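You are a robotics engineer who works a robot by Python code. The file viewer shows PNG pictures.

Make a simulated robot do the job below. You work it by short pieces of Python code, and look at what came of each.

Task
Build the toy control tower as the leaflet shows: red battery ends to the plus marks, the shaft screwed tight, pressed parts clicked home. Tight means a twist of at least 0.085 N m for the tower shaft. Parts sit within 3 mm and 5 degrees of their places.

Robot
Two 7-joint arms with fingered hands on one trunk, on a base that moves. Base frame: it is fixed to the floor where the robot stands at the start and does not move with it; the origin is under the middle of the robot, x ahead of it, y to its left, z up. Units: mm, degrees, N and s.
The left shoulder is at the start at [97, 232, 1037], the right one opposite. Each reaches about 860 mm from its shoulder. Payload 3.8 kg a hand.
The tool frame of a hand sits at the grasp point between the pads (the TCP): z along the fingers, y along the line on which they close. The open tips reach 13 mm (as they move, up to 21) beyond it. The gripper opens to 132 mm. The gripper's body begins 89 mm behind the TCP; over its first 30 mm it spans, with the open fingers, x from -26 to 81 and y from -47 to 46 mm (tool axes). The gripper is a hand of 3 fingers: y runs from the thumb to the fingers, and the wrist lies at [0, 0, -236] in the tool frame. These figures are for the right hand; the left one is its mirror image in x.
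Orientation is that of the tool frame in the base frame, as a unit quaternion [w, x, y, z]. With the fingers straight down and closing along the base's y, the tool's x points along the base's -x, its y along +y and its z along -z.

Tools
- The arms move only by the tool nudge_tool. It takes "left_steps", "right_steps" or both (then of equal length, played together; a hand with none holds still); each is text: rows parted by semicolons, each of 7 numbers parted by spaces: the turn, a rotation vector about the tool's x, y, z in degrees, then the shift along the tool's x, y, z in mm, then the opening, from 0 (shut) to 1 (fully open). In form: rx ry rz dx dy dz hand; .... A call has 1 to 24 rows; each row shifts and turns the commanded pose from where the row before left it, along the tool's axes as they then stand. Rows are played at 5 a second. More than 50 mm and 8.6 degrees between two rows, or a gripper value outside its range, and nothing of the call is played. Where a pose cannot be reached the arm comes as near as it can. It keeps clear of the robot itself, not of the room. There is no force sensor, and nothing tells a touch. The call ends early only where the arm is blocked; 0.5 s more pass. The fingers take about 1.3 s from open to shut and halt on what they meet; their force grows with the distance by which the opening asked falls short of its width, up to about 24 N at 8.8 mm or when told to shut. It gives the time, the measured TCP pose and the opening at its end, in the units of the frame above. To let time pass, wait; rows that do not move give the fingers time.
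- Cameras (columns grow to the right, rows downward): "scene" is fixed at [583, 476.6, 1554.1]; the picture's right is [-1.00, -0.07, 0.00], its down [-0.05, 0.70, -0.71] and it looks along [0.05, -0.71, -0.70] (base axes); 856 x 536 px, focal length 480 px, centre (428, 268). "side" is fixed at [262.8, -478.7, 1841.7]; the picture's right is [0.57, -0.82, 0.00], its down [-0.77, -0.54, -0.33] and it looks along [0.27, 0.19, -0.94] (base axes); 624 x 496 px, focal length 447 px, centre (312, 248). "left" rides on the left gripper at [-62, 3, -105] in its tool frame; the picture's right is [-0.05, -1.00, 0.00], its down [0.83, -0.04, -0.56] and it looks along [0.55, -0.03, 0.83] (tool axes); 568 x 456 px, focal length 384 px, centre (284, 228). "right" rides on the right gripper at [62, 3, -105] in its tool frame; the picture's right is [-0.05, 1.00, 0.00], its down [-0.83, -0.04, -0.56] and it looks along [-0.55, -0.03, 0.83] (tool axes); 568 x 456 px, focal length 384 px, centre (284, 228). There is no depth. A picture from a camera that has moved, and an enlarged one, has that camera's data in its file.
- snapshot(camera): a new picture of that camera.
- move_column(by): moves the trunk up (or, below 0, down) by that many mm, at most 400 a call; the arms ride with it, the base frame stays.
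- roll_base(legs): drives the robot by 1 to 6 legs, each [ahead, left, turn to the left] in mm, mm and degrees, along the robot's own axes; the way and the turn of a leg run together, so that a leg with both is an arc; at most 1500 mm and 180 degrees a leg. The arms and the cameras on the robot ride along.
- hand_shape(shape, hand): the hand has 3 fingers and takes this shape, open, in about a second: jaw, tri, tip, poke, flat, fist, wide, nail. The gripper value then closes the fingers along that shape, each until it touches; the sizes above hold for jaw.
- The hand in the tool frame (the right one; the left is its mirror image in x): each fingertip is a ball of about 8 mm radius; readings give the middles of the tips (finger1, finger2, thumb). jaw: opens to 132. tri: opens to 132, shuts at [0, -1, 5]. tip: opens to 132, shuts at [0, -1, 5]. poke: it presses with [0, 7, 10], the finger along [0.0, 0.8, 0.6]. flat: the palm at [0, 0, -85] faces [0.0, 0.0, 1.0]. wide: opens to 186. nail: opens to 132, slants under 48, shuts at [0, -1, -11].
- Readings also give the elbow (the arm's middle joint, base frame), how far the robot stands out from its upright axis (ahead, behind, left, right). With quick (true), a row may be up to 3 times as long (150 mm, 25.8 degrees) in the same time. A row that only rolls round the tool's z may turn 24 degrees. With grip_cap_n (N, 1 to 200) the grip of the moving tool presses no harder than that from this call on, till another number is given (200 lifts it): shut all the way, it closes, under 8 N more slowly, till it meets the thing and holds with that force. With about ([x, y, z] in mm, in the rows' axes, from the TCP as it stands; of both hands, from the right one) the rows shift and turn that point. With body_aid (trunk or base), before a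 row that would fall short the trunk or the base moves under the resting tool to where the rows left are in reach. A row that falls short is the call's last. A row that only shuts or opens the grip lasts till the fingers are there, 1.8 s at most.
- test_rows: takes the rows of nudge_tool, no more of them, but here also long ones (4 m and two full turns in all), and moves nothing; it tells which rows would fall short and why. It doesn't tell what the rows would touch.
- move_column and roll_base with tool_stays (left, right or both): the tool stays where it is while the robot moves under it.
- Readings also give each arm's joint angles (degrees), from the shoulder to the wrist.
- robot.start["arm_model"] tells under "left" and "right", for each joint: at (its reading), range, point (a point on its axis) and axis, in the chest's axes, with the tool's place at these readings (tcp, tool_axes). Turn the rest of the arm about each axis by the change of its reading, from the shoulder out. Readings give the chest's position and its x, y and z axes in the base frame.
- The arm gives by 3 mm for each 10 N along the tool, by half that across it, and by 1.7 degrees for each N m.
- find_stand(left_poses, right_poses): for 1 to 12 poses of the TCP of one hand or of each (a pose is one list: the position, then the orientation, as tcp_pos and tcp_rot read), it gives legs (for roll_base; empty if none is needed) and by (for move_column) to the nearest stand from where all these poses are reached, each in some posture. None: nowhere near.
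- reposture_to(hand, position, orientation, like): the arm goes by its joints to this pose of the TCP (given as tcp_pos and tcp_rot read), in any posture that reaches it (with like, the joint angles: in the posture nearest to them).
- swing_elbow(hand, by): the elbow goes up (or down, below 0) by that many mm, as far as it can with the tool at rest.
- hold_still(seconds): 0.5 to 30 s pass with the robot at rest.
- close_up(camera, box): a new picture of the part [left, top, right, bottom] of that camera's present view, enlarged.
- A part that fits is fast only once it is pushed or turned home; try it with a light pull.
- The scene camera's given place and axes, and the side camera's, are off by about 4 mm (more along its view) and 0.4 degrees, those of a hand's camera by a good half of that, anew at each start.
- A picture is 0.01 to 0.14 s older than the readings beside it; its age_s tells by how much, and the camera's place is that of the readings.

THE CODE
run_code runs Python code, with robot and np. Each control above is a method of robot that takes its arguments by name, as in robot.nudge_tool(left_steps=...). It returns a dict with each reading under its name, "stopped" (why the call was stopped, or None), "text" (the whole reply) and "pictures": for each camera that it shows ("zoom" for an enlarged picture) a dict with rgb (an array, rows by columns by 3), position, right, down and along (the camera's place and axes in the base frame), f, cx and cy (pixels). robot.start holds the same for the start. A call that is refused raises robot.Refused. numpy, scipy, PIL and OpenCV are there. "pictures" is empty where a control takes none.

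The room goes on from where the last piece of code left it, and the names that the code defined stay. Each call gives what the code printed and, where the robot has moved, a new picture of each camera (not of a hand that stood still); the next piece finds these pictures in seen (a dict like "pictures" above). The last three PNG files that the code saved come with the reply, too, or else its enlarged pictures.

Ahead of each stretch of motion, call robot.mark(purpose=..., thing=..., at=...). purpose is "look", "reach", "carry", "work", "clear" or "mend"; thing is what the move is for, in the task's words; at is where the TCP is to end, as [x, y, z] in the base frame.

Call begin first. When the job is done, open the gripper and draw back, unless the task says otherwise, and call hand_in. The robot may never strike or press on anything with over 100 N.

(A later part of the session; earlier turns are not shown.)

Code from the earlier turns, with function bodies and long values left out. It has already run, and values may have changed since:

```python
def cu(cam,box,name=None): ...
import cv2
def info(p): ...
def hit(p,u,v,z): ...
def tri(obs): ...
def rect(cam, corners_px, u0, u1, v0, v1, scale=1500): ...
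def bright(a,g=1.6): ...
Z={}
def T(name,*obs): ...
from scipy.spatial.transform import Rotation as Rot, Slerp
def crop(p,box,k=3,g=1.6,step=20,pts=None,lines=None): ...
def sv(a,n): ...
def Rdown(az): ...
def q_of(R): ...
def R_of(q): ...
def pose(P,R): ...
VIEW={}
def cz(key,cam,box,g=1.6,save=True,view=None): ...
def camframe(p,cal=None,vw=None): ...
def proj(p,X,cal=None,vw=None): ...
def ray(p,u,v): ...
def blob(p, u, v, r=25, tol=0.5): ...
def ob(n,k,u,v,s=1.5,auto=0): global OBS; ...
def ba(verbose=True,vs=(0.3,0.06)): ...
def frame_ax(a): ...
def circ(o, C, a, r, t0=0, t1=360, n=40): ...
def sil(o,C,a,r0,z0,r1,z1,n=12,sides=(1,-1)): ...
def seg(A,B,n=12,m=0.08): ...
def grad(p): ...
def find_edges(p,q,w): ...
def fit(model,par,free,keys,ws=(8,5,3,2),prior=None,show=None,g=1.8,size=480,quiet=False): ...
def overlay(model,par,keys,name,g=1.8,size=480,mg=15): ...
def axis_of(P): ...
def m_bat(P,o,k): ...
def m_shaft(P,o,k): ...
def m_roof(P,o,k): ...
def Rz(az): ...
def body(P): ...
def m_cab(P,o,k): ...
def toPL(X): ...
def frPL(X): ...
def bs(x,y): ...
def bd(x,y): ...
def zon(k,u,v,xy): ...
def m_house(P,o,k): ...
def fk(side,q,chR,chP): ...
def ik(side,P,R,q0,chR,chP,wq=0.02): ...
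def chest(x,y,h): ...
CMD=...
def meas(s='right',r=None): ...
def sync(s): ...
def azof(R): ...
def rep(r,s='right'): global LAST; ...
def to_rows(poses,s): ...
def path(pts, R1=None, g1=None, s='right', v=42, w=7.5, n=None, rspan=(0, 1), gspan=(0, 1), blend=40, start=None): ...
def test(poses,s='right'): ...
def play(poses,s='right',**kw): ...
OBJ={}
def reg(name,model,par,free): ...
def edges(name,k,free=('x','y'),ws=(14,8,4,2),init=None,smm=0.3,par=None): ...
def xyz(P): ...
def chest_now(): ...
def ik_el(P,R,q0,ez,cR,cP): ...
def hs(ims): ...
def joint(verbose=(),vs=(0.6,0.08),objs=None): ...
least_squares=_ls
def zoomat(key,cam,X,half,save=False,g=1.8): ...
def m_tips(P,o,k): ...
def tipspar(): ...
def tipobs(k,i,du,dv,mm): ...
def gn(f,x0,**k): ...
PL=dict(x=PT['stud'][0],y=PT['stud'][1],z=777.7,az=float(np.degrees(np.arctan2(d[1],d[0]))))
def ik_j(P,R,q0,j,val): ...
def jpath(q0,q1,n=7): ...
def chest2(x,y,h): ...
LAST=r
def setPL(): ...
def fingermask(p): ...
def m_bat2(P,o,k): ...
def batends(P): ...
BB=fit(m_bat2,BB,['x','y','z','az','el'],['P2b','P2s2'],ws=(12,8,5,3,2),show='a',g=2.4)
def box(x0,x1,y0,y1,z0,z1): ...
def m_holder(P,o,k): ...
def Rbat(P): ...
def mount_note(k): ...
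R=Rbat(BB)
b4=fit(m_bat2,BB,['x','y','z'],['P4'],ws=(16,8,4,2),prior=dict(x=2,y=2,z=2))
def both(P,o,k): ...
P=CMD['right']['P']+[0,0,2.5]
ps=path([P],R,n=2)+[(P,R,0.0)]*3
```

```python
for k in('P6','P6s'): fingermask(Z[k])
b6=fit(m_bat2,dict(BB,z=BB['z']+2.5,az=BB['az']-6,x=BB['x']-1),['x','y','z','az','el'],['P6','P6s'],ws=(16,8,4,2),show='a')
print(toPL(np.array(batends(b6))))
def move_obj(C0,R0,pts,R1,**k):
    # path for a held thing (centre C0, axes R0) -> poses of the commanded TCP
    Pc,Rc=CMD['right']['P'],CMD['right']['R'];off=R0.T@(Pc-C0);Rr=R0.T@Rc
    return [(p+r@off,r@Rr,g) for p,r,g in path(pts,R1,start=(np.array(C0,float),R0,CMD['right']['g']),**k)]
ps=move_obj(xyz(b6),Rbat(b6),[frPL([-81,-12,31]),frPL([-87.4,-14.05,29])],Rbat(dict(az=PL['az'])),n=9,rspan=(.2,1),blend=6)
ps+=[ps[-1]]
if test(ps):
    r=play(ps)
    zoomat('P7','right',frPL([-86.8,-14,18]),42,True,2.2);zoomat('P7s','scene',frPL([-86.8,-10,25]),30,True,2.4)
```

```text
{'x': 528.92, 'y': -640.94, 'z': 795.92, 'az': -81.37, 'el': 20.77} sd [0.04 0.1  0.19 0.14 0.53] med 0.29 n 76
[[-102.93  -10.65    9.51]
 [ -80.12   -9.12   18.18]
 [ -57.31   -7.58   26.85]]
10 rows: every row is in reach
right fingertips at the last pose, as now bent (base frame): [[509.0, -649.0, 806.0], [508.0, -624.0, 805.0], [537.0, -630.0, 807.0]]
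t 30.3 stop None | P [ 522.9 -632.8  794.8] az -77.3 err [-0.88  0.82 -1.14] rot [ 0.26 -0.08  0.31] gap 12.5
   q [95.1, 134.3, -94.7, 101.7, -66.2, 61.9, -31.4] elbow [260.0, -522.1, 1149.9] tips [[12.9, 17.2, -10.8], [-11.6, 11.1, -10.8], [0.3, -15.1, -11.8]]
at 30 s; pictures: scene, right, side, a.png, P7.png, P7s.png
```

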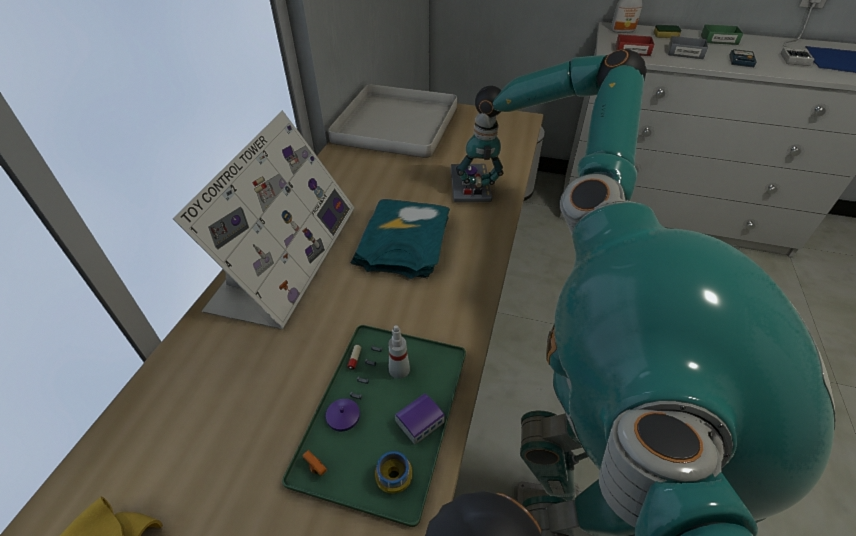

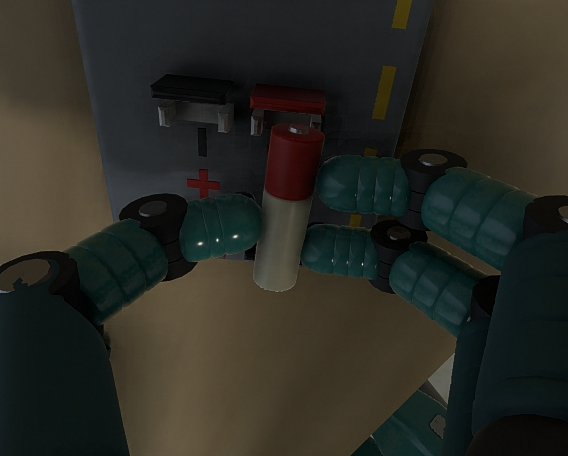

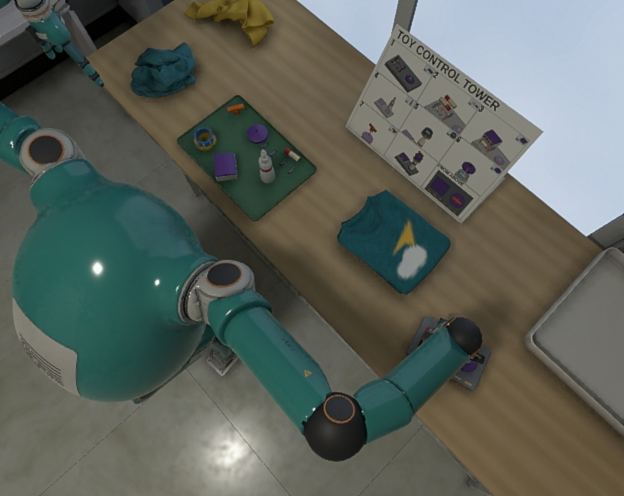

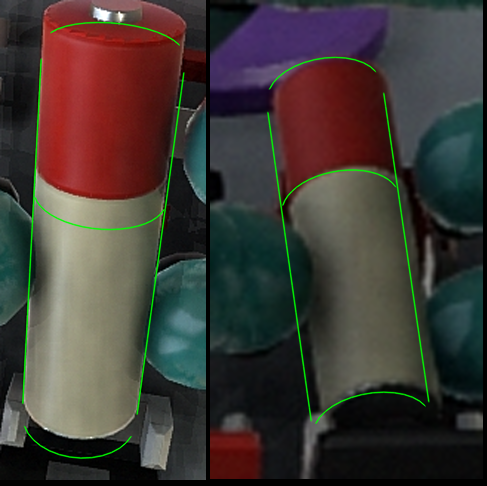

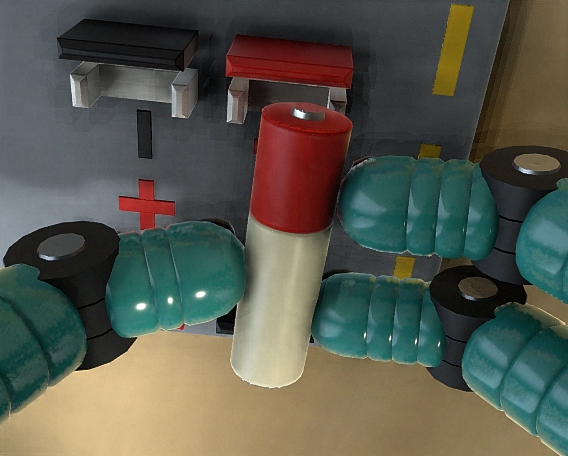

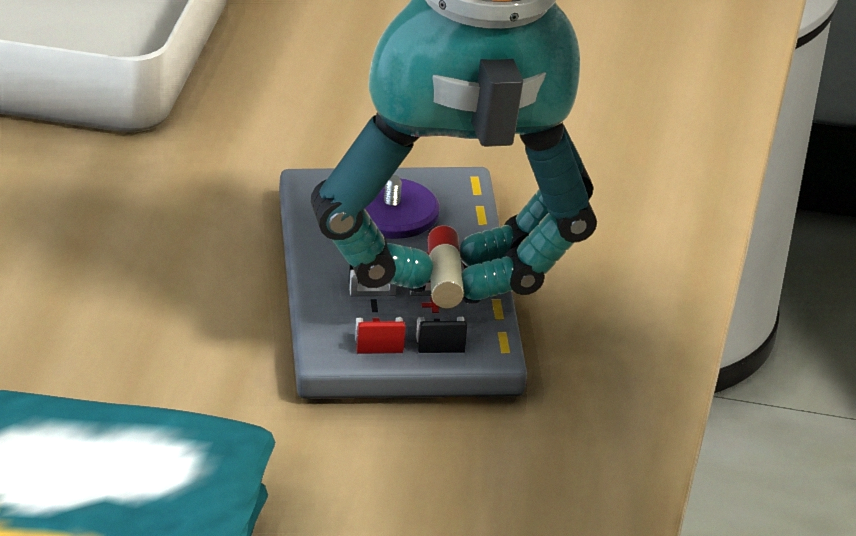

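```python
def rectl(cx,cy,a,b,z=0.15,n=8,m=3):
    return [seg([cx-a,cy+s*b,z],[cx+a,cy+s*b,z],n,.12) for s in(1,-1)]+[seg([cx+s*a,cy-b,z],[cx+s*a,cy+b,z],m,.25) for s in(1,-1)]
def m_plate(P,o,k):
    C,R=body(P);ls=[]
    for i in range(6): ls+=rectl(P['d0']-i*P['dp'],P['dy'],P['da'],P['db'])
    if P.get('marks',1):
        hx,hy,mo=P['hx'],P['hy'],P['mo']
        for cx,cy in((hx+mo,hy),(hx-mo,-hy)): ls+=rectl(cx,cy,P['ma'],P['mb'],n=6)
        for cx,cy in((hx-mo,hy),(hx+mo,-hy)):
            a,b=P['pa'],P['mb']
            for s in(1,-1):
                ls+=[seg([cx+s*a,cy-b,.15],[cx+s*a,cy+b,.15],3,.25),seg([cx-b,cy+s*a,.15],[cx+b,cy+s*a,.15],3,.25)]
                for t in(1,-1): ls+=[seg([cx+s*b,cy+t*b,.15],[cx+s*a,cy+t*b,.15],3,.25),seg([cx+t*b,cy+s*b,.15],[cx+t*b,cy+s*a,.15],3,.25)]
    ls=[C+l@R.T for l in ls]
    if P.get('disc',1): ls+=[circ(o,C+R@[P['sx'],P['sy'],0],R[:,2],P['rd'],-80,80,20)]
    return ls
PLm=dict(PL,d0=22.0,dp=26.05,dy=-43.15,da=7.8,db=2.2,hx=-86.7,hy=14.05,mo=8.2,ma=5,mb=1.3,pa=6,rd=22.5,sx=0,sy=0)
PLm=fit(m_plate,PLm,['d0','dp','dy','da','db','hx','hy','mo','ma','mb','pa','rd','sx','sy'],['base_sd','base_sc','P2'],ws=(4,3,2),show='a',size=420)
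def fitview(k,model=m_plate,par=None,ws=(10,6,3,2),show=None):
    par=par or PLm;v=Z[k]['view'];x=VIEW.get(v,np.zeros(6)).copy()
    for w in ws:
        VIEW[v]=x;o=camframe(Z[k])[0];ls=model(par,o,k);E=[find_edges(Z[k],proj(Z[k],l),w) for l in ls]
        e,n,ok=[np.concatenate([a[i] for a in E]) for i in range(3)];X=np.vstack(ls)
        f=lambda x:np.r_[((proj(Z[k],X,None,{v:x})-e)*n).sum(1)[ok],2*x/np.repeat([.9,.1],3)]
        s=least_squares(f,x,loss='cauchy',f_scale=max(.7,w/4),x_scale=np.repeat([1,.1],3));x=s.x
    VIEW[v]=x;print('view',k,x,'med',round(float(np.median(abs(s.fun))),2),'n',ok.sum())
    if show: overlay(model,par,[k],show,2.2)
zoomat('P7w','right',frPL([-80,-14,10]),62);zoomat('P7s2','scene',frPL([-86.8,-10,20]),30)
for k in('P7w','P7','P7s2'): fingermask(Z[k])
p2=fit(m_plate,PLm,['x','y','az'],['P7s2'],ws=(4,2));print('plate moved',p2['x']-PLm['x'],p2['y']-PLm['y'],p2['az']-PLm['az'])
fitview('P7w',show='b')
X=tri([(Z['P7'],308,113),(Z['P7s'],444,237)])[0];Y=tri([(Z['P7'],267,358),(Z['P7s'],448,292)])[0];print(toPL(X),toPL(Y))
C=frPL([-87.4,-14.05,29])
b7=fit(m_bat2,dict(BB,x=C[0]-1,y=C[1]-1,z=C[2],az=PL['az']-3,el=0),['x','y','z','az','el'],['P7','P7s2'],ws=(24,16,8,4,2),show='c',g=2.2)
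print(toPL(np.array(batends(b7))),b7['az']-PL['az'])
```

```text
{'d0': 21.94, 'dp': 26.06, 'dy': -43.14, 'da': 7.98, 'db': 1.99, 'hx': -86.28, 'hy': 14.02, 'mo': 7.98, 'ma': 5.09, 'mb': 1.52, 'pa': 6.02, 'rd': 22.68, 'sx': -0.49, 'sy': 0.05} sd [0.09 0.03 0.02 0.06 0.02 0.06 0.04 0.06 0.12 0.04 0.07 0.19 0.26 0.13] med 0.11 n 541
{'x': 545.28, 'y': -720.48, 'az': -85.2} sd [0.08 0.15 0.06] med 0.17 n 149
plate moved 0.5993650309136456 -0.4551660460842868 0.020958641742836903
view P7w [ 2.06 -0.08  0.45 -0.    0.01 -0.02] med 0.19 n 91
[-61.33 -17.6   26.39] [-108.87  -14.92   28.89]
{'x': 521.14, 'y': -635.55, 'z': 805.0, 'az': -88.12, 'el': -3.29} sd [0.05 0.11 0.16 0.17 0.33] med 0.45 n 102
[[-110.52  -15.19   28.66]
 [ -86.14  -16.43   27.26]
 [ -61.76  -17.66   25.86]] -2.897208331395177
at 30 s; pictures: a.png, b.png, c.png
```

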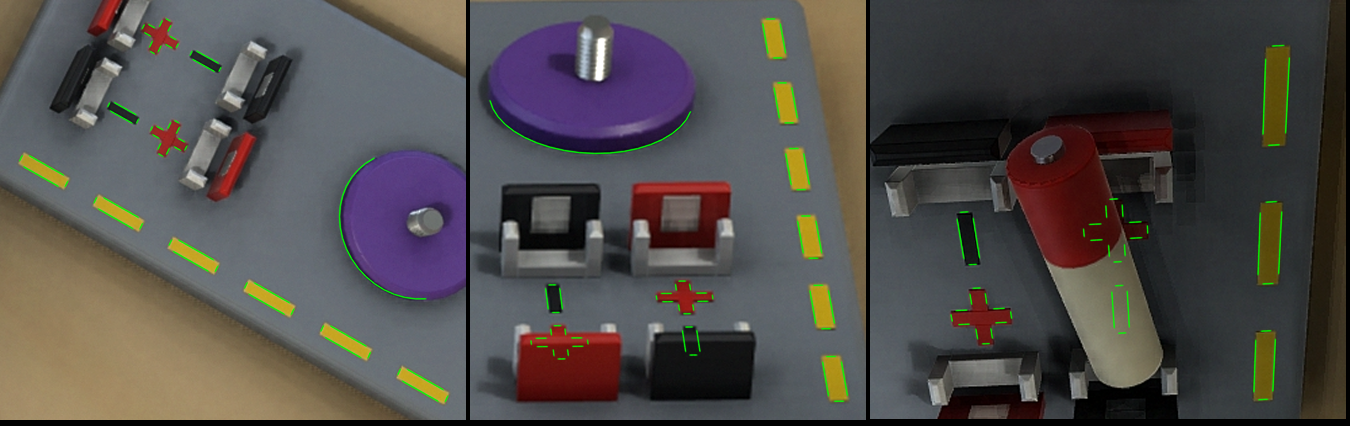

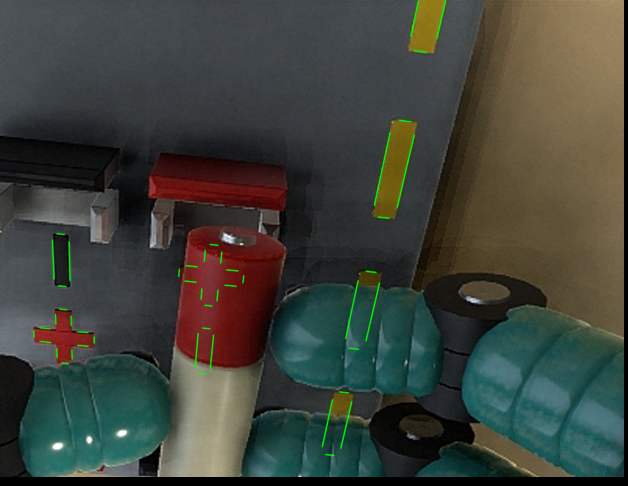

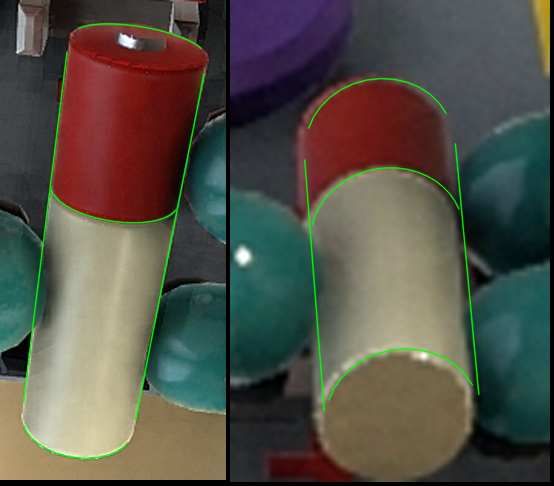

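```python
def updplate(keys,free=('x','y','az'),ws=(6,3,2),**k):
    p=fit(m_plate,PLm,list(free),keys,ws=ws,quiet=True,**k);print('plate moved',{f:round(p[f]-PLm[f],2) for f in free})
    PLm.update(p);PL.update({f:PLm[f] for f in('x','y','z','az')})
updplate(['P7s2']);fitview('P7w')
b7=fit(m_bat2,b7,['x','y','z','az','el'],['P7','P7s2'],ws=(8,4,2),show='c',g=2.2)
print(toPL(np.array(batends(b7))),b7['az']-PL['az'])
HX=-86.3
# walls as seen from the hand camera (inner faces of the contact plates)
def onz(k,u,v,z): return toPL(hit(Z[k],u,v,PL['z']+z))
zoomat('P7c','right',frPL([-60,0,12]),20);sv(crop(Z['P7c'],[0,0,568,456],1.6,2.6,40,lines=[proj(Z['P7c'],l+frPL([.5,0,0])-frPL([0,0,0])) for l in m_holder({},0,0)]),'a')
P_,R_=meas();print(toPL(P_+np.array(LAST['right_fingertips'])@R_.T))
```

```text
plate moved {'x': np.float64(0.59), 'y': np.float64(-0.4), 'az': 0.01}
view P7w [ 1.54 -0.5   0.19  0.    0.01 -0.02] med 0.19 n 86
{'x': 521.74, 'y': -635.85, 'z': 804.85, 'az': -88.13, 'el': -3.6} sd [0.04 0.08 0.11 0.15 0.35] med 0.34 n 112
[[-110.61  -15.16   28.65]
 [ -86.24  -16.4    27.11]
 [ -61.87  -17.63   25.58]] -2.911888227934881
[[-74.03 -30.79  27.04]
 [-99.14 -28.15  27.15]
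 [-90.99  -0.64  29.65]]
at 30 s; pictures: c.png, a.png
```

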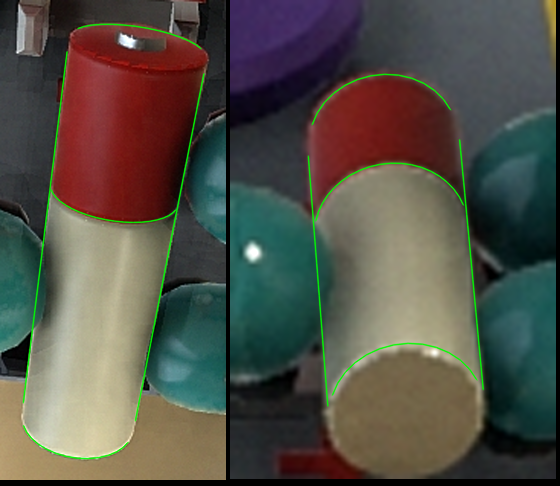

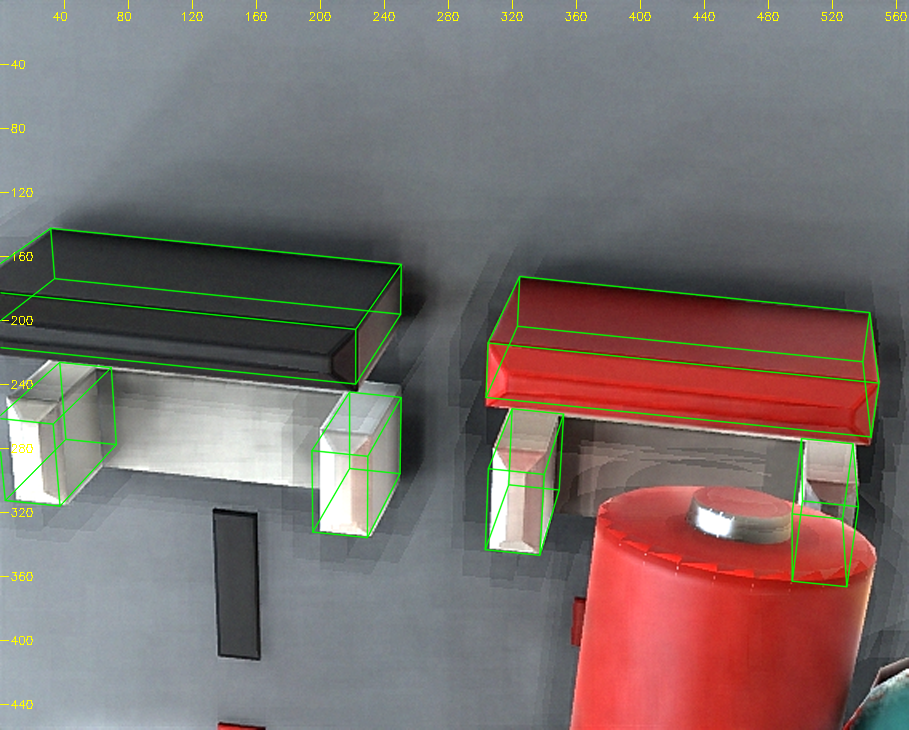

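```python
robot.mark(purpose='carry',thing='battery (first), into its bay',at=frPL([HX,-14,9]).tolist())
ps=move_obj(xyz(b7),Rbat(b7),[frPL([HX-.6,-14.02,25]),frPL([HX-.6,-14.02,19])],Rbat(dict(az=PL['az'])),n=6,rspan=(0,.5),blend=2)
ps+=[ps[-1]]
r=play(ps)
def lookbat(tag,C,y,par=None,show='c'):
    zoomat(tag+'w','right',frPL([-80,y,10]),62);zoomat(tag,'right',C,36);zoomat(tag+'s','scene',frPL([-86.8,0,20]),30)
    for k in(tag,tag+'w',tag+'s'): fingermask(Z[k])
    updplate([tag+'s']);fitview(tag+'w')
    b=fit(m_bat2,dict(par or dict(BB,az=PL['az'],el=0),x=C[0],y=C[1],z=C[2]),['x','y','z','az','el'],[tag,tag+'s'],ws=(12,8,4,2),show=show,g=2.2)
    print(toPL(np.array(batends(b))).round(2).tolist(),round((b['az']-PL['az']+90)%180-90,2));return b
b8=lookbat('P8',frPL([HX-.6,-14.02,19]),-14)
```

```text
t 31.8 stop None | P [ 526.7 -631.6  787. ] az -74.5 err [ 0.68  1.63 -0.71] rot [ 0.06 -0.11  0.17] gap 12.6
   q [93.5, 134.3, -94.3, 105.1, -71.1, 58.3, -29.4] elbow [258.4, -524.8, 1152.0] tips [[12.9, 17.2, -10.8], [-11.6, 11.1, -10.8], [0.3, -15.1, -11.8]]
plate moved {'x': -0.01, 'y': 0.06, 'az': -0.01}
view P8w [ 1.12  0.07 -0.82 -0.    0.    0.  ] med 0.13 n 74
{'x': 524.55, 'y': -634.61, 'z': 797.23, 'az': -86.29, 'el': -4.38} sd [0.04 0.08 0.12 0.15 0.28] med 0.26 n 103
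[[-111.54, -13.06, 21.36], [-87.17, -13.51, 19.49], [-62.79, -13.96, 17.62]] -1.06
at 32 s; pictures: scene, right, side, c.png
```

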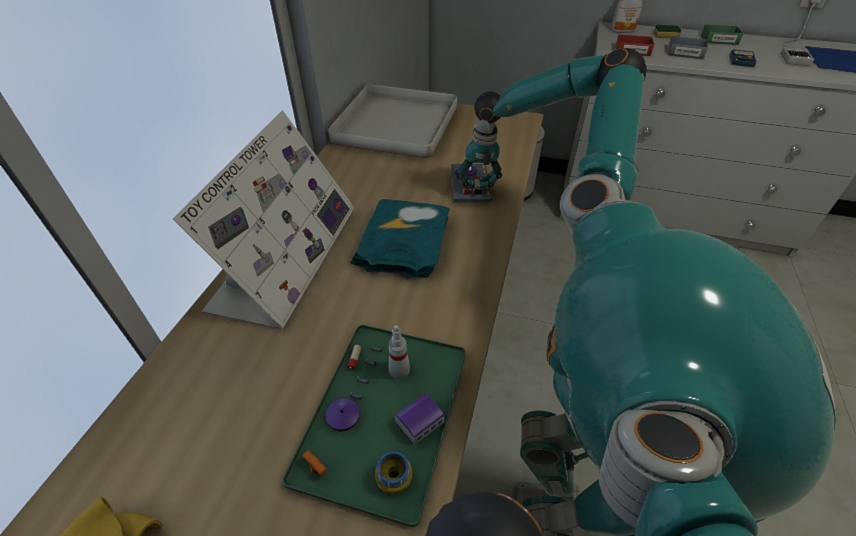

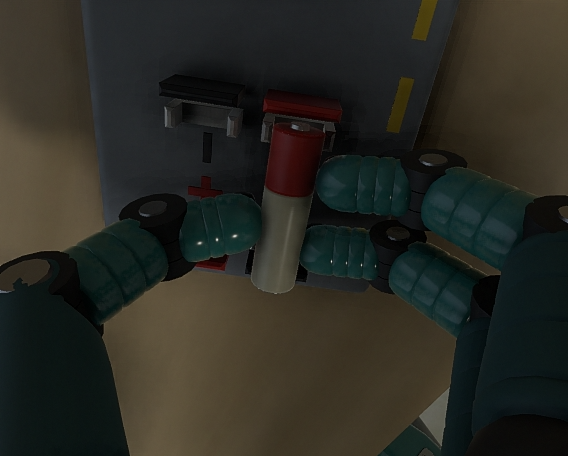

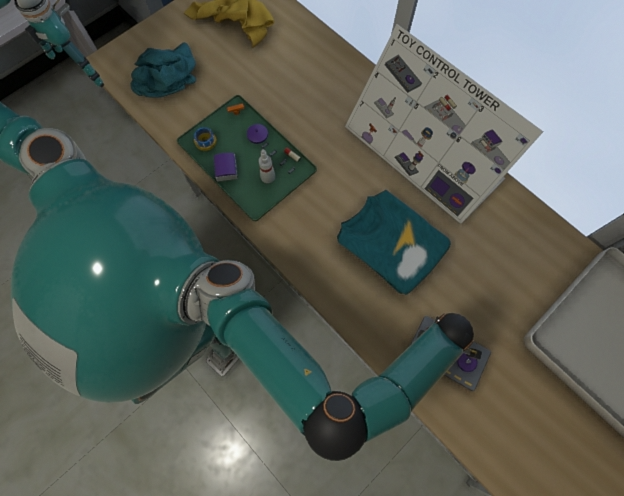

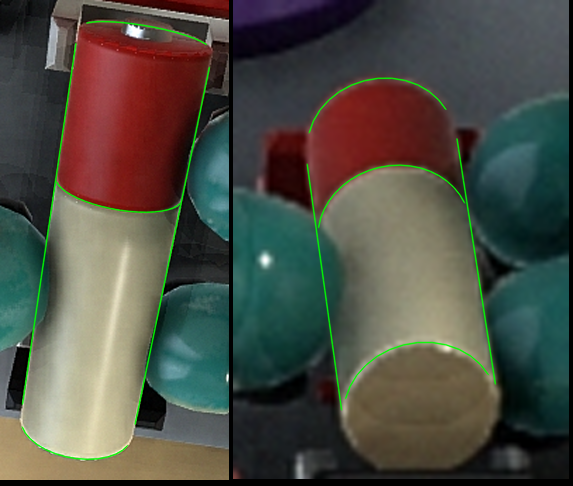

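```python
P=CMD['right']['P']+frPL([0.6,-0.4,-1.5])-frPL([0,0,0]);R=CMD['right']['R']
ps=path([P],n=2)+[(P,R,0.0),(P,R,0.17),(P,R,0.17)]
r=play(ps)
b9=lookbat('P9',frPL([HX-.6,-14.02,11]),-14)
sv(bright(Z['P9s']['rgb'],2.3),'a')
```

```text
t 33.7 stop None | P [ 525.2 -633.3  784.2] az -74.5 err [-0.47  0.56 -2.01] rot [ 0.06 -0.11  0.17] gap 21.3
   q [93.4, 134.1, -94.6, 105.0, -71.1, 57.9, -29.6] elbow [259.5, -520.5, 1150.3] tips [[12.4, 18.7, -11.3], [-12.3, 17.8, -11.1], [-0.3, -20.2, -10.9]]
plate moved {'x': -0.01, 'y': -0.09, 'az': 0.02}
view P9w [ 0.18 -0.49  0.19  0.    0.01 -0.02] med 0.14 n 69
{'x': 524.24, 'y': -635.0, 'z': 787.88, 'az': -85.11, 'el': -0.04} sd [0.03 0.07 0.11 0.12 0.24] med 0.28 n 132
[[-111.35, -13.85, 10.15], [-86.9, -13.8, 10.14], [-62.45, -13.76, 10.12]] 0.11
at 34 s; pictures: scene, right, side, c.png, a.png
```

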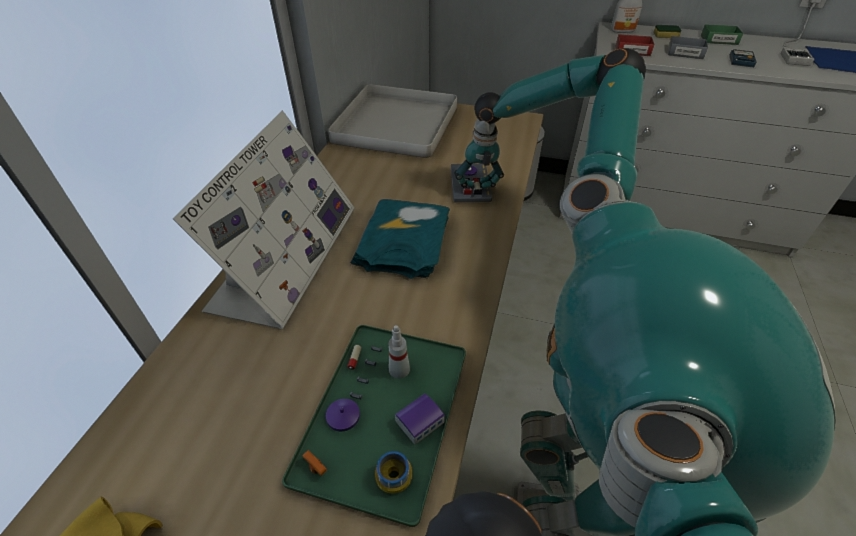

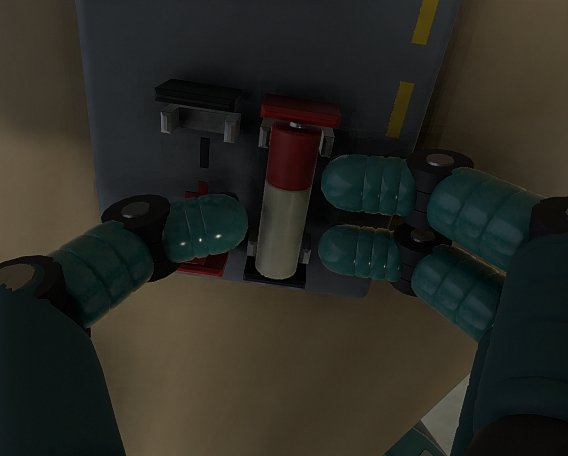

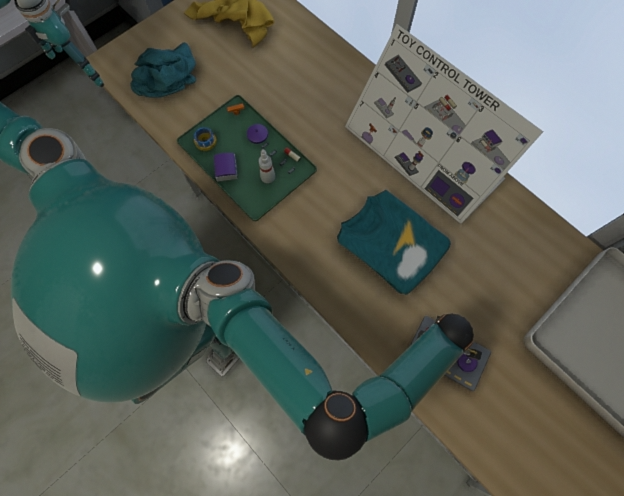

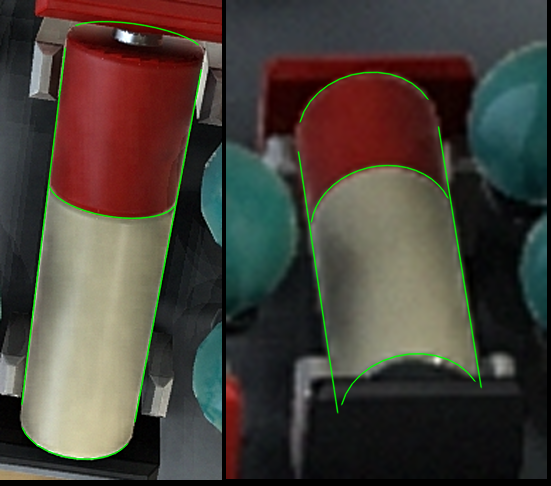

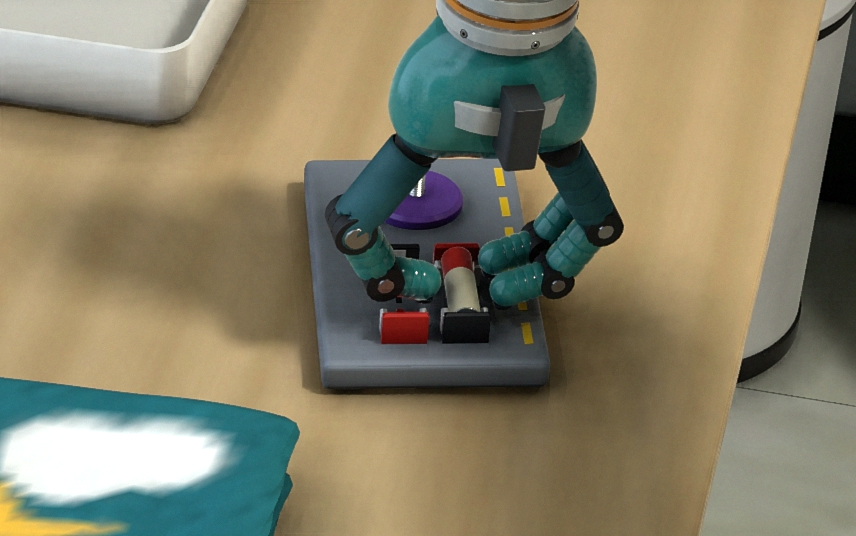

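```python
robot.mark(purpose='work',thing='battery (first), press home',at=frPL([HX,-14,14]).tolist())
R=Rdown(PL['az']);off=np.array([0.3,-0.6,1.3])
H=frPL([HX,-14.0,21])+off
ps=path([H],R,n=4)+[(H,R,0.0)]
ps+=path([frPL([HX,-14.0,8])+off],start=(H,R,0.0),n=6);ps+=[ps[-1]]
r=play(ps,grip_cap_n=200)
print('TCP over plate',toPL(meas()[0]))
zoomat('P10s','scene',frPL([-86.8,0,20]),30,True,2.3)
```

```text
t 37.3 stop None | P [ 523.1 -635.8  789.8] az -85.1 err [-1.3   0.41  2.76] rot [-0.16 -0.01  0.16] gap 0.0
   q [91.7, 131.7, -92.7, 99.7, -66.0, 63.3, -23.1] elbow [274.8, -527.6, 1147.4] tips [[12.4, 1.0, -12.8], [-11.7, 1.6, -13.2], [0.3, -3.4, -14.7]]
TCP over plate [-86.2  -15.01  12.06]
at 37 s; pictures: scene, right, side, P10s.png
```

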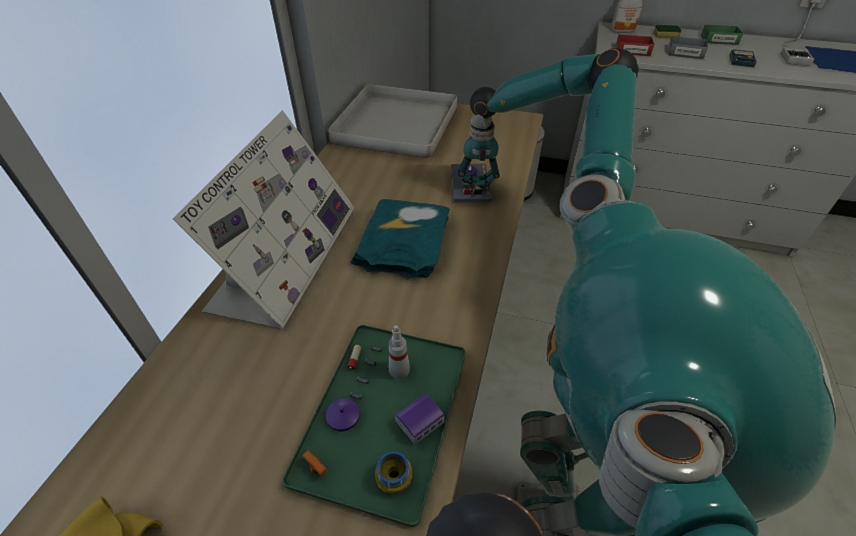

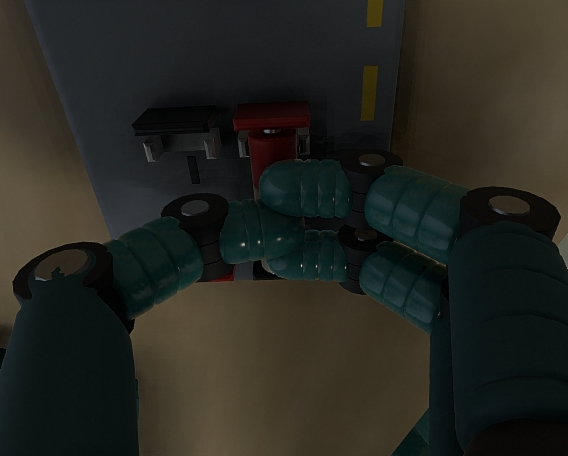

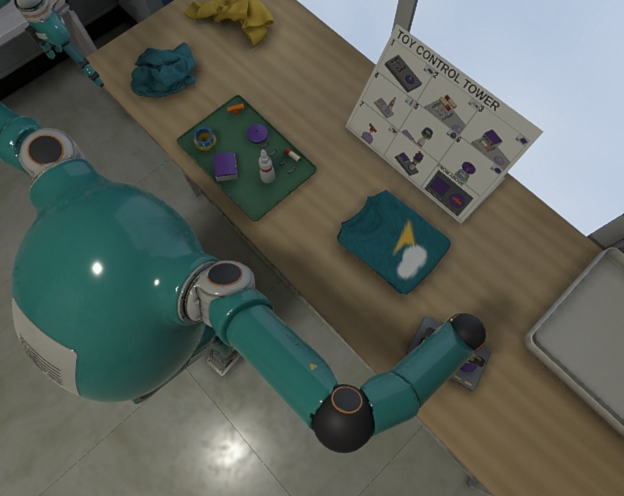

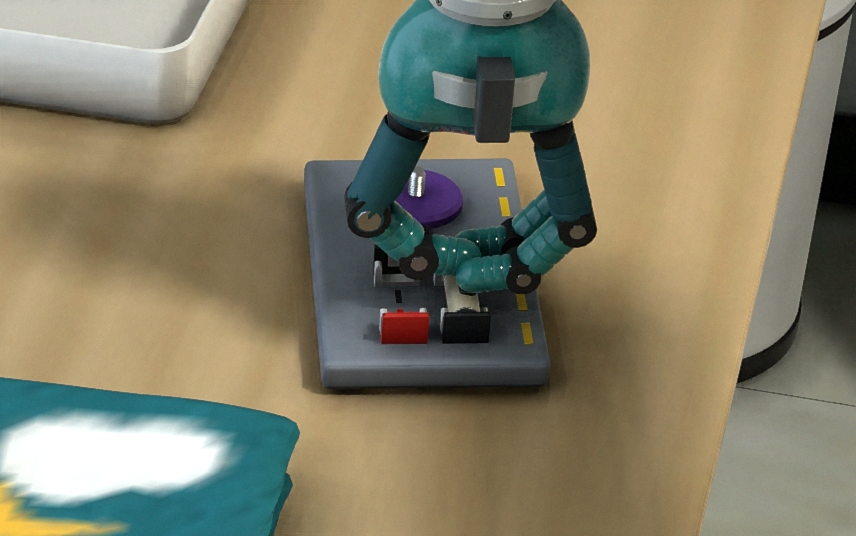

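```python
Ap=OBJ['A']['par'];RA=Rbat(Ap);print(Ap)
def toA(X): return (np.asarray(X)-xyz(Ap))@RA*[1,1,-1]   # x toward red, y toward the rim, z up
print(RA)
for n,a,b in [('c1a',(487,64),(357,349)),('c1b',(558,80),(298,396)),('c2a',(437,175),(258,255)),('c2b',(511,191),(200,301))]:
    print(n,toA(tri([(Z['cr_sc'],*a),(Z['cr_sd'],*b)])[0]))
# colour profiles across the rim, in three views, against lateral position for two assumed heights
import matplotlib;matplotlib.use('Agg');import matplotlib.pyplot as plt
fig,ax=plt.subplots(4,1,figsize=(10,9))
for a,k in zip(ax,['cr_sc','cr_sd','cr_r','A1']):
    ys=np.arange(8,45,.1);X=xyz(Ap)+np.outer(ys,RA[:,1])+[0,0,-7.1]
    q=proj(Z[k],X);im=Z[k]['rgb'].astype(np.float32)
    c=np.mean([cv2.remap(im,*(proj(Z[k],X+RA[:,0]*t).astype(np.float32)-.5).T[:,None],cv2.INTER_LINEAR)[0] for t in(-2,-1,0,1,2)],0)
    for j,col in enumerate('rgb'): a.plot(ys,c[:,j],col)
    o=toA(camframe(Z[k])[0]);a.set_title('%s  lateral shift per mm height %.2f'%(k,-(o[1]-25)/(o[2]+7)));a.set_xticks(range(8,46,2));a.grid()
plt.tight_layout();plt.savefig('a.png');sv(hs([bright(Z['A1']['rgb'],2.4),bright(Z['A2']['rgb'],2.4)]),'b')
```

```text
{'x': 764.8395490205687, 'y': -62.979428823459074, 'z': 770.6139108841209, 'az': 84.23525445886577, 'r': 7.092218783471266, 'L': 48.85329669789584, 'b': 7.465461002643818}
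[[ 0.1   0.99  0.  ]
 [ 0.99 -0.1   0.  ]
 [ 0.    0.   -1.  ]]
c1a [-30.27 -28.46   2.82]
c1b [-28.25 -46.86   3.29]
c2a [  3.56 -24.69   2.54]
c2b [  5.36 -43.2    3.24]
Traceback (most recent call last):
  File "code53", line 8, in <module>
    import matplotlib;matplotlib.use('Agg');import matplotlib.pyplot as plt
    ^^^^^^^^^^^^^^^^^
ModuleNotFoundError: No module named 'matplotlib'
at 37 s; pictures: none, as the robot has not moved
```

```python
ims=[]
for k in ['cr_sc','cr_sd','cr_r','A1','A2']:
    ys=np.arange(0,45,.05);xs=np.arange(-8,8,.1);X=xyz(Ap)+ys[None,:,None]*RA[:,1]+xs[:,None,None]*RA[:,0]+[0,0,-7.1]
    q=(proj(Z[k],X)-.5).astype(np.float32);a=bright(cv2.remap(Z[k]['rgb'],q[...,0],q[...,1],cv2.INTER_CUBIC),2.8).copy()
    o=toA(camframe(Z[k])[0])
    for y in range(0,45,2): cv2.line(a,(y*20,0),(y*20,8),(255,255,0));cv2.putText(a,str(y),(y*20-6,22),0,.4,(255,255,0))
    cv2.putText(a,'%s shift/mm %.2f'%(k,-(o[1]-25)/(o[2]+7)),(5,150),0,.6,(255,255,0));ims.append(a)
sv(np.vstack(ims),'a')
```

```text
at 37 s; pictures: a.png
```

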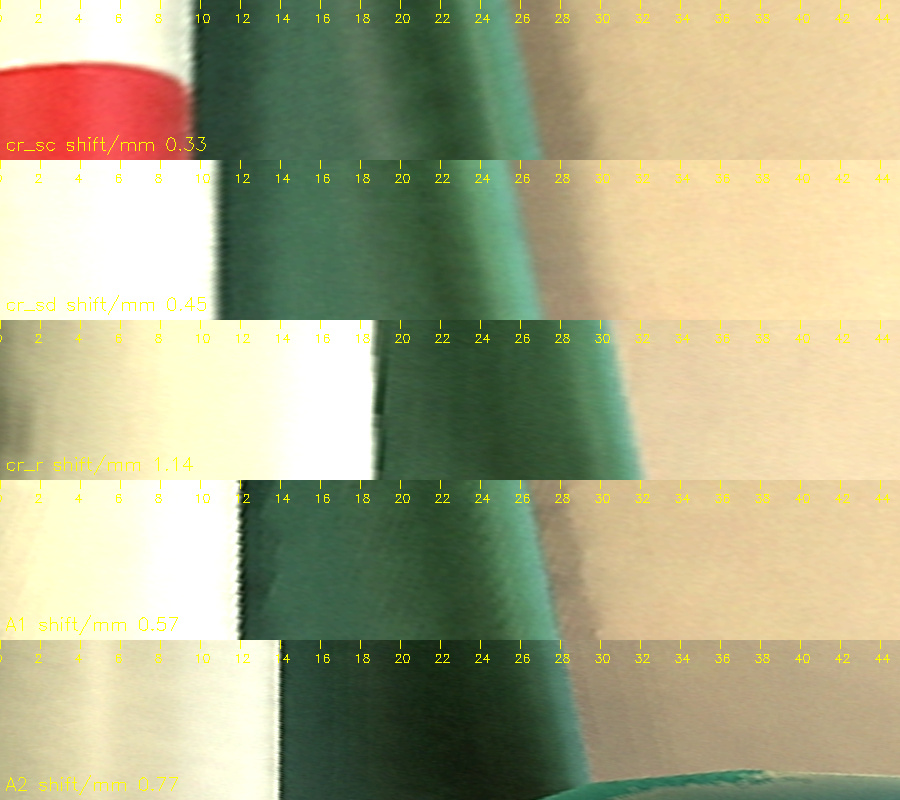

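```python
P=CMD['right']['P']
r=play(path([P+[0,0,-3.5]],n=2)+[(P+[0,0,-3.5],CMD['right']['R'],0.0)])
print('TCP over plate',toPL(meas()[0]))
robot.mark(purpose='clear',thing='battery (first)',at=frPL([HX,-14,60]).tolist())
r=play(path([frPL([HX,-14,60])],n=5))
r=robot.hand_shape(shape='jaw',hand='right');CMD['right']['g']=1.0;rep(r)
b11=lookbat('P11',frPL([HX-.6,-14.02,10]),-14)
# reach to the second battery
RA=Rbat(Ap);Rg=Rdown(Ap['az']+90)@Rot.from_rotvec(np.radians([0,3.5,0])).as_matrix();print(Rg)
ps=path([[560,-560,880],[765,-130,900],[767,-63.5,850]],Rg,g1=0.44,blend=70,v=45,gspan=(0,.6));test(ps)
```

```text
t 38.4 stop None | P [ 521.8 -637.1  788.4] az -85.1 err [-2.6  -0.89  4.86] rot [-0.24 -0.09  0.16] gap 0.0
   q [91.5, 131.7, -93.0, 99.7, -66.0, 62.8, -23.2] elbow [274.8, -527.6, 1147.4] tips [[12.6, 1.9, -14.7], [-11.2, 1.6, -13.8], [-0.2, -1.6, -15.1]]
TCP over plate [-85.01 -16.41  10.66]
t 39.8 stop None | P [ 523.7 -635.5  836.7] az -85.1 err [-0.4   0.11 -1.04] rot [-0.08  0.08  0.16] gap 0.0
   q [93.5, 134.6, -86.7, 99.1, -65.5, 71.8, -23.2] elbow [259.7, -522.0, 1154.5] tips [[12.1, 1.5, -12.0], [-11.5, 1.5, -11.9], [0.0, -3.5, -15.2]]
t 40.9 stop None | P [ 523.6 -635.4  836.3] az -85.1 err [-0.5   0.21 -1.44] rot [-0.08  0.08  0.16] gap 130.1
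   q [93.5, 134.5, -86.8, 99.1, -65.5, 71.8, -23.2] elbow [259.7, -522.0, 1154.5] tips [[12.3, 66.9, 7.8], [-11.4, 66.8, 7.1], [0.7, -71.9, 5.7]]
plate moved {'x': 0.03, 'y': -0.0, 'az': 0.01}
view P11w [ 1.83  0.6  -1.14 -0.    0.   -0.  ] med 0.16 n 124
{'x': 524.38, 'y': -635.18, 'z': 787.84, 'az': -85.19, 'el': -0.09} sd [0.03 0.06 0.12 0.12 0.25] med 0.26 n 158
[[-111.16, -13.71, 10.14], [-86.71, -13.7, 10.1], [-62.26, -13.69, 10.06]] 0.02
[[-0.99  0.1  -0.06]
 [ 0.1   0.99  0.01]
 [ 0.06  0.   -1.  ]]
17 rows: every row is in reach
right fingertips at the last pose, as now bent (base frame): [[760.0, 5.0, 843.0], [784.0, 3.0, 842.0], [758.0, -134.0, 844.0]]
at 41 s; pictures: scene, right, side, c.png
```

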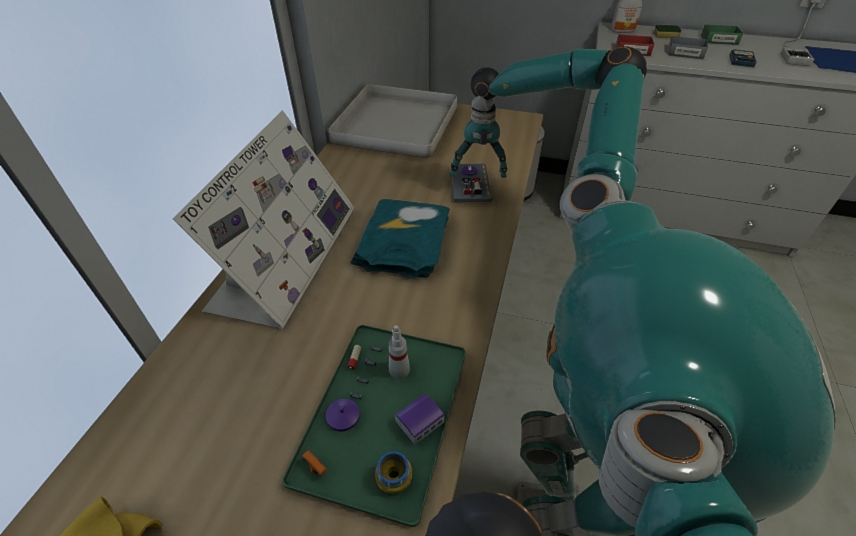

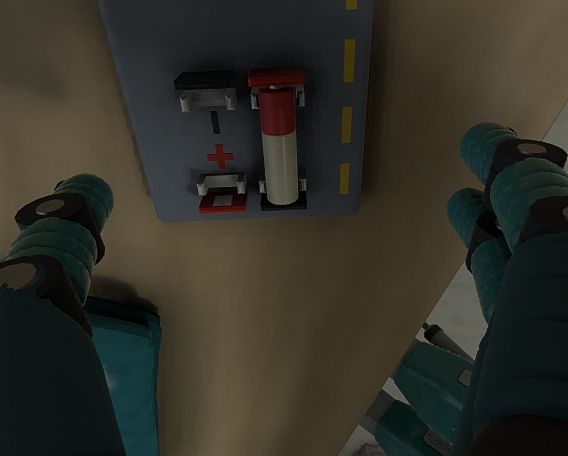

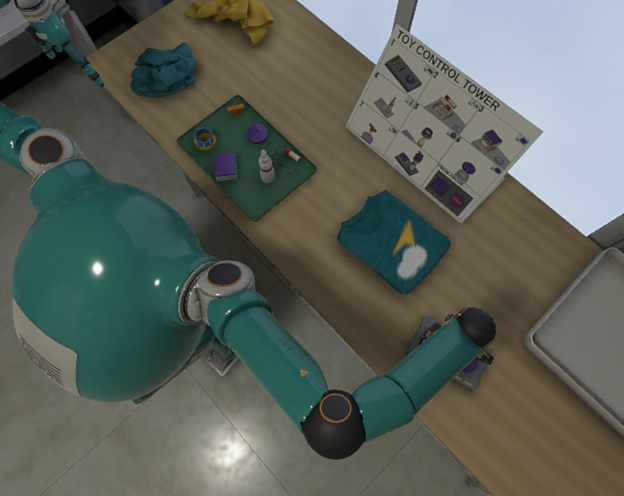

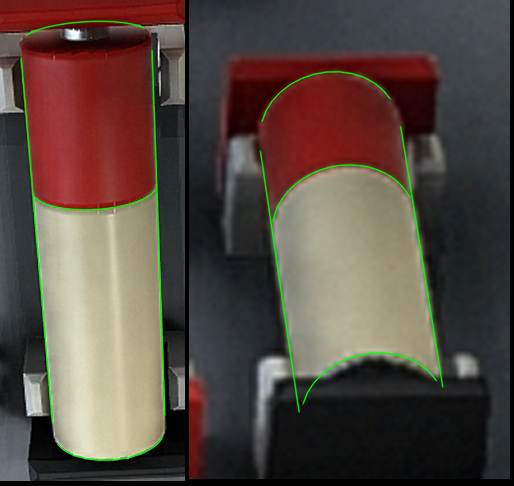

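```python
GA=xyz(Ap)+RA[:,0]*(-0.3);GA[2]=777.5
robot.mark(purpose='reach',thing='battery (second)',at=GA.tolist())
ps=path([[560,-560,875],[766,-125,880],GA+[1.5,0,28]],Rg,g1=0.44,blend=60,v=45,gspan=(0,.6),rspan=(0,.85));ps+=[ps[-1]]
if test(ps):
    r=play(ps)
    zoomat('A4','right',xyz(Ap),42,True,2.2);zoomat('A4s','scene',[720,-60,840],75,True,2.4);zoomat('A4d','side',[720,-60,840],75,True,2.0)
```

```text
19 rows: every row is in reach
right fingertips at the last pose, as now bent (base frame): [[759.0, 6.0, 799.0], [783.0, 3.0, 797.0], [757.0, -134.0, 800.0]]
t 45.0 stop None | P [764.8 -61.  803.3] az 174.5 err [-1.51  2.28 -2.2 ] rot [-0.05  0.06  0.26] gap 58.6
   q [113.3, 45.4, -69.4, 91.1, -87.4, 94.4, 164.4] elbow [642.0, -329.1, 1020.6] tips [[12.0, 37.5, 5.5], [-11.5, 37.1, 4.9], [0.3, -38.8, 4.9]]
at 45 s; pictures: scene, right, side, A4.png, A4s.png, A4d.png
```

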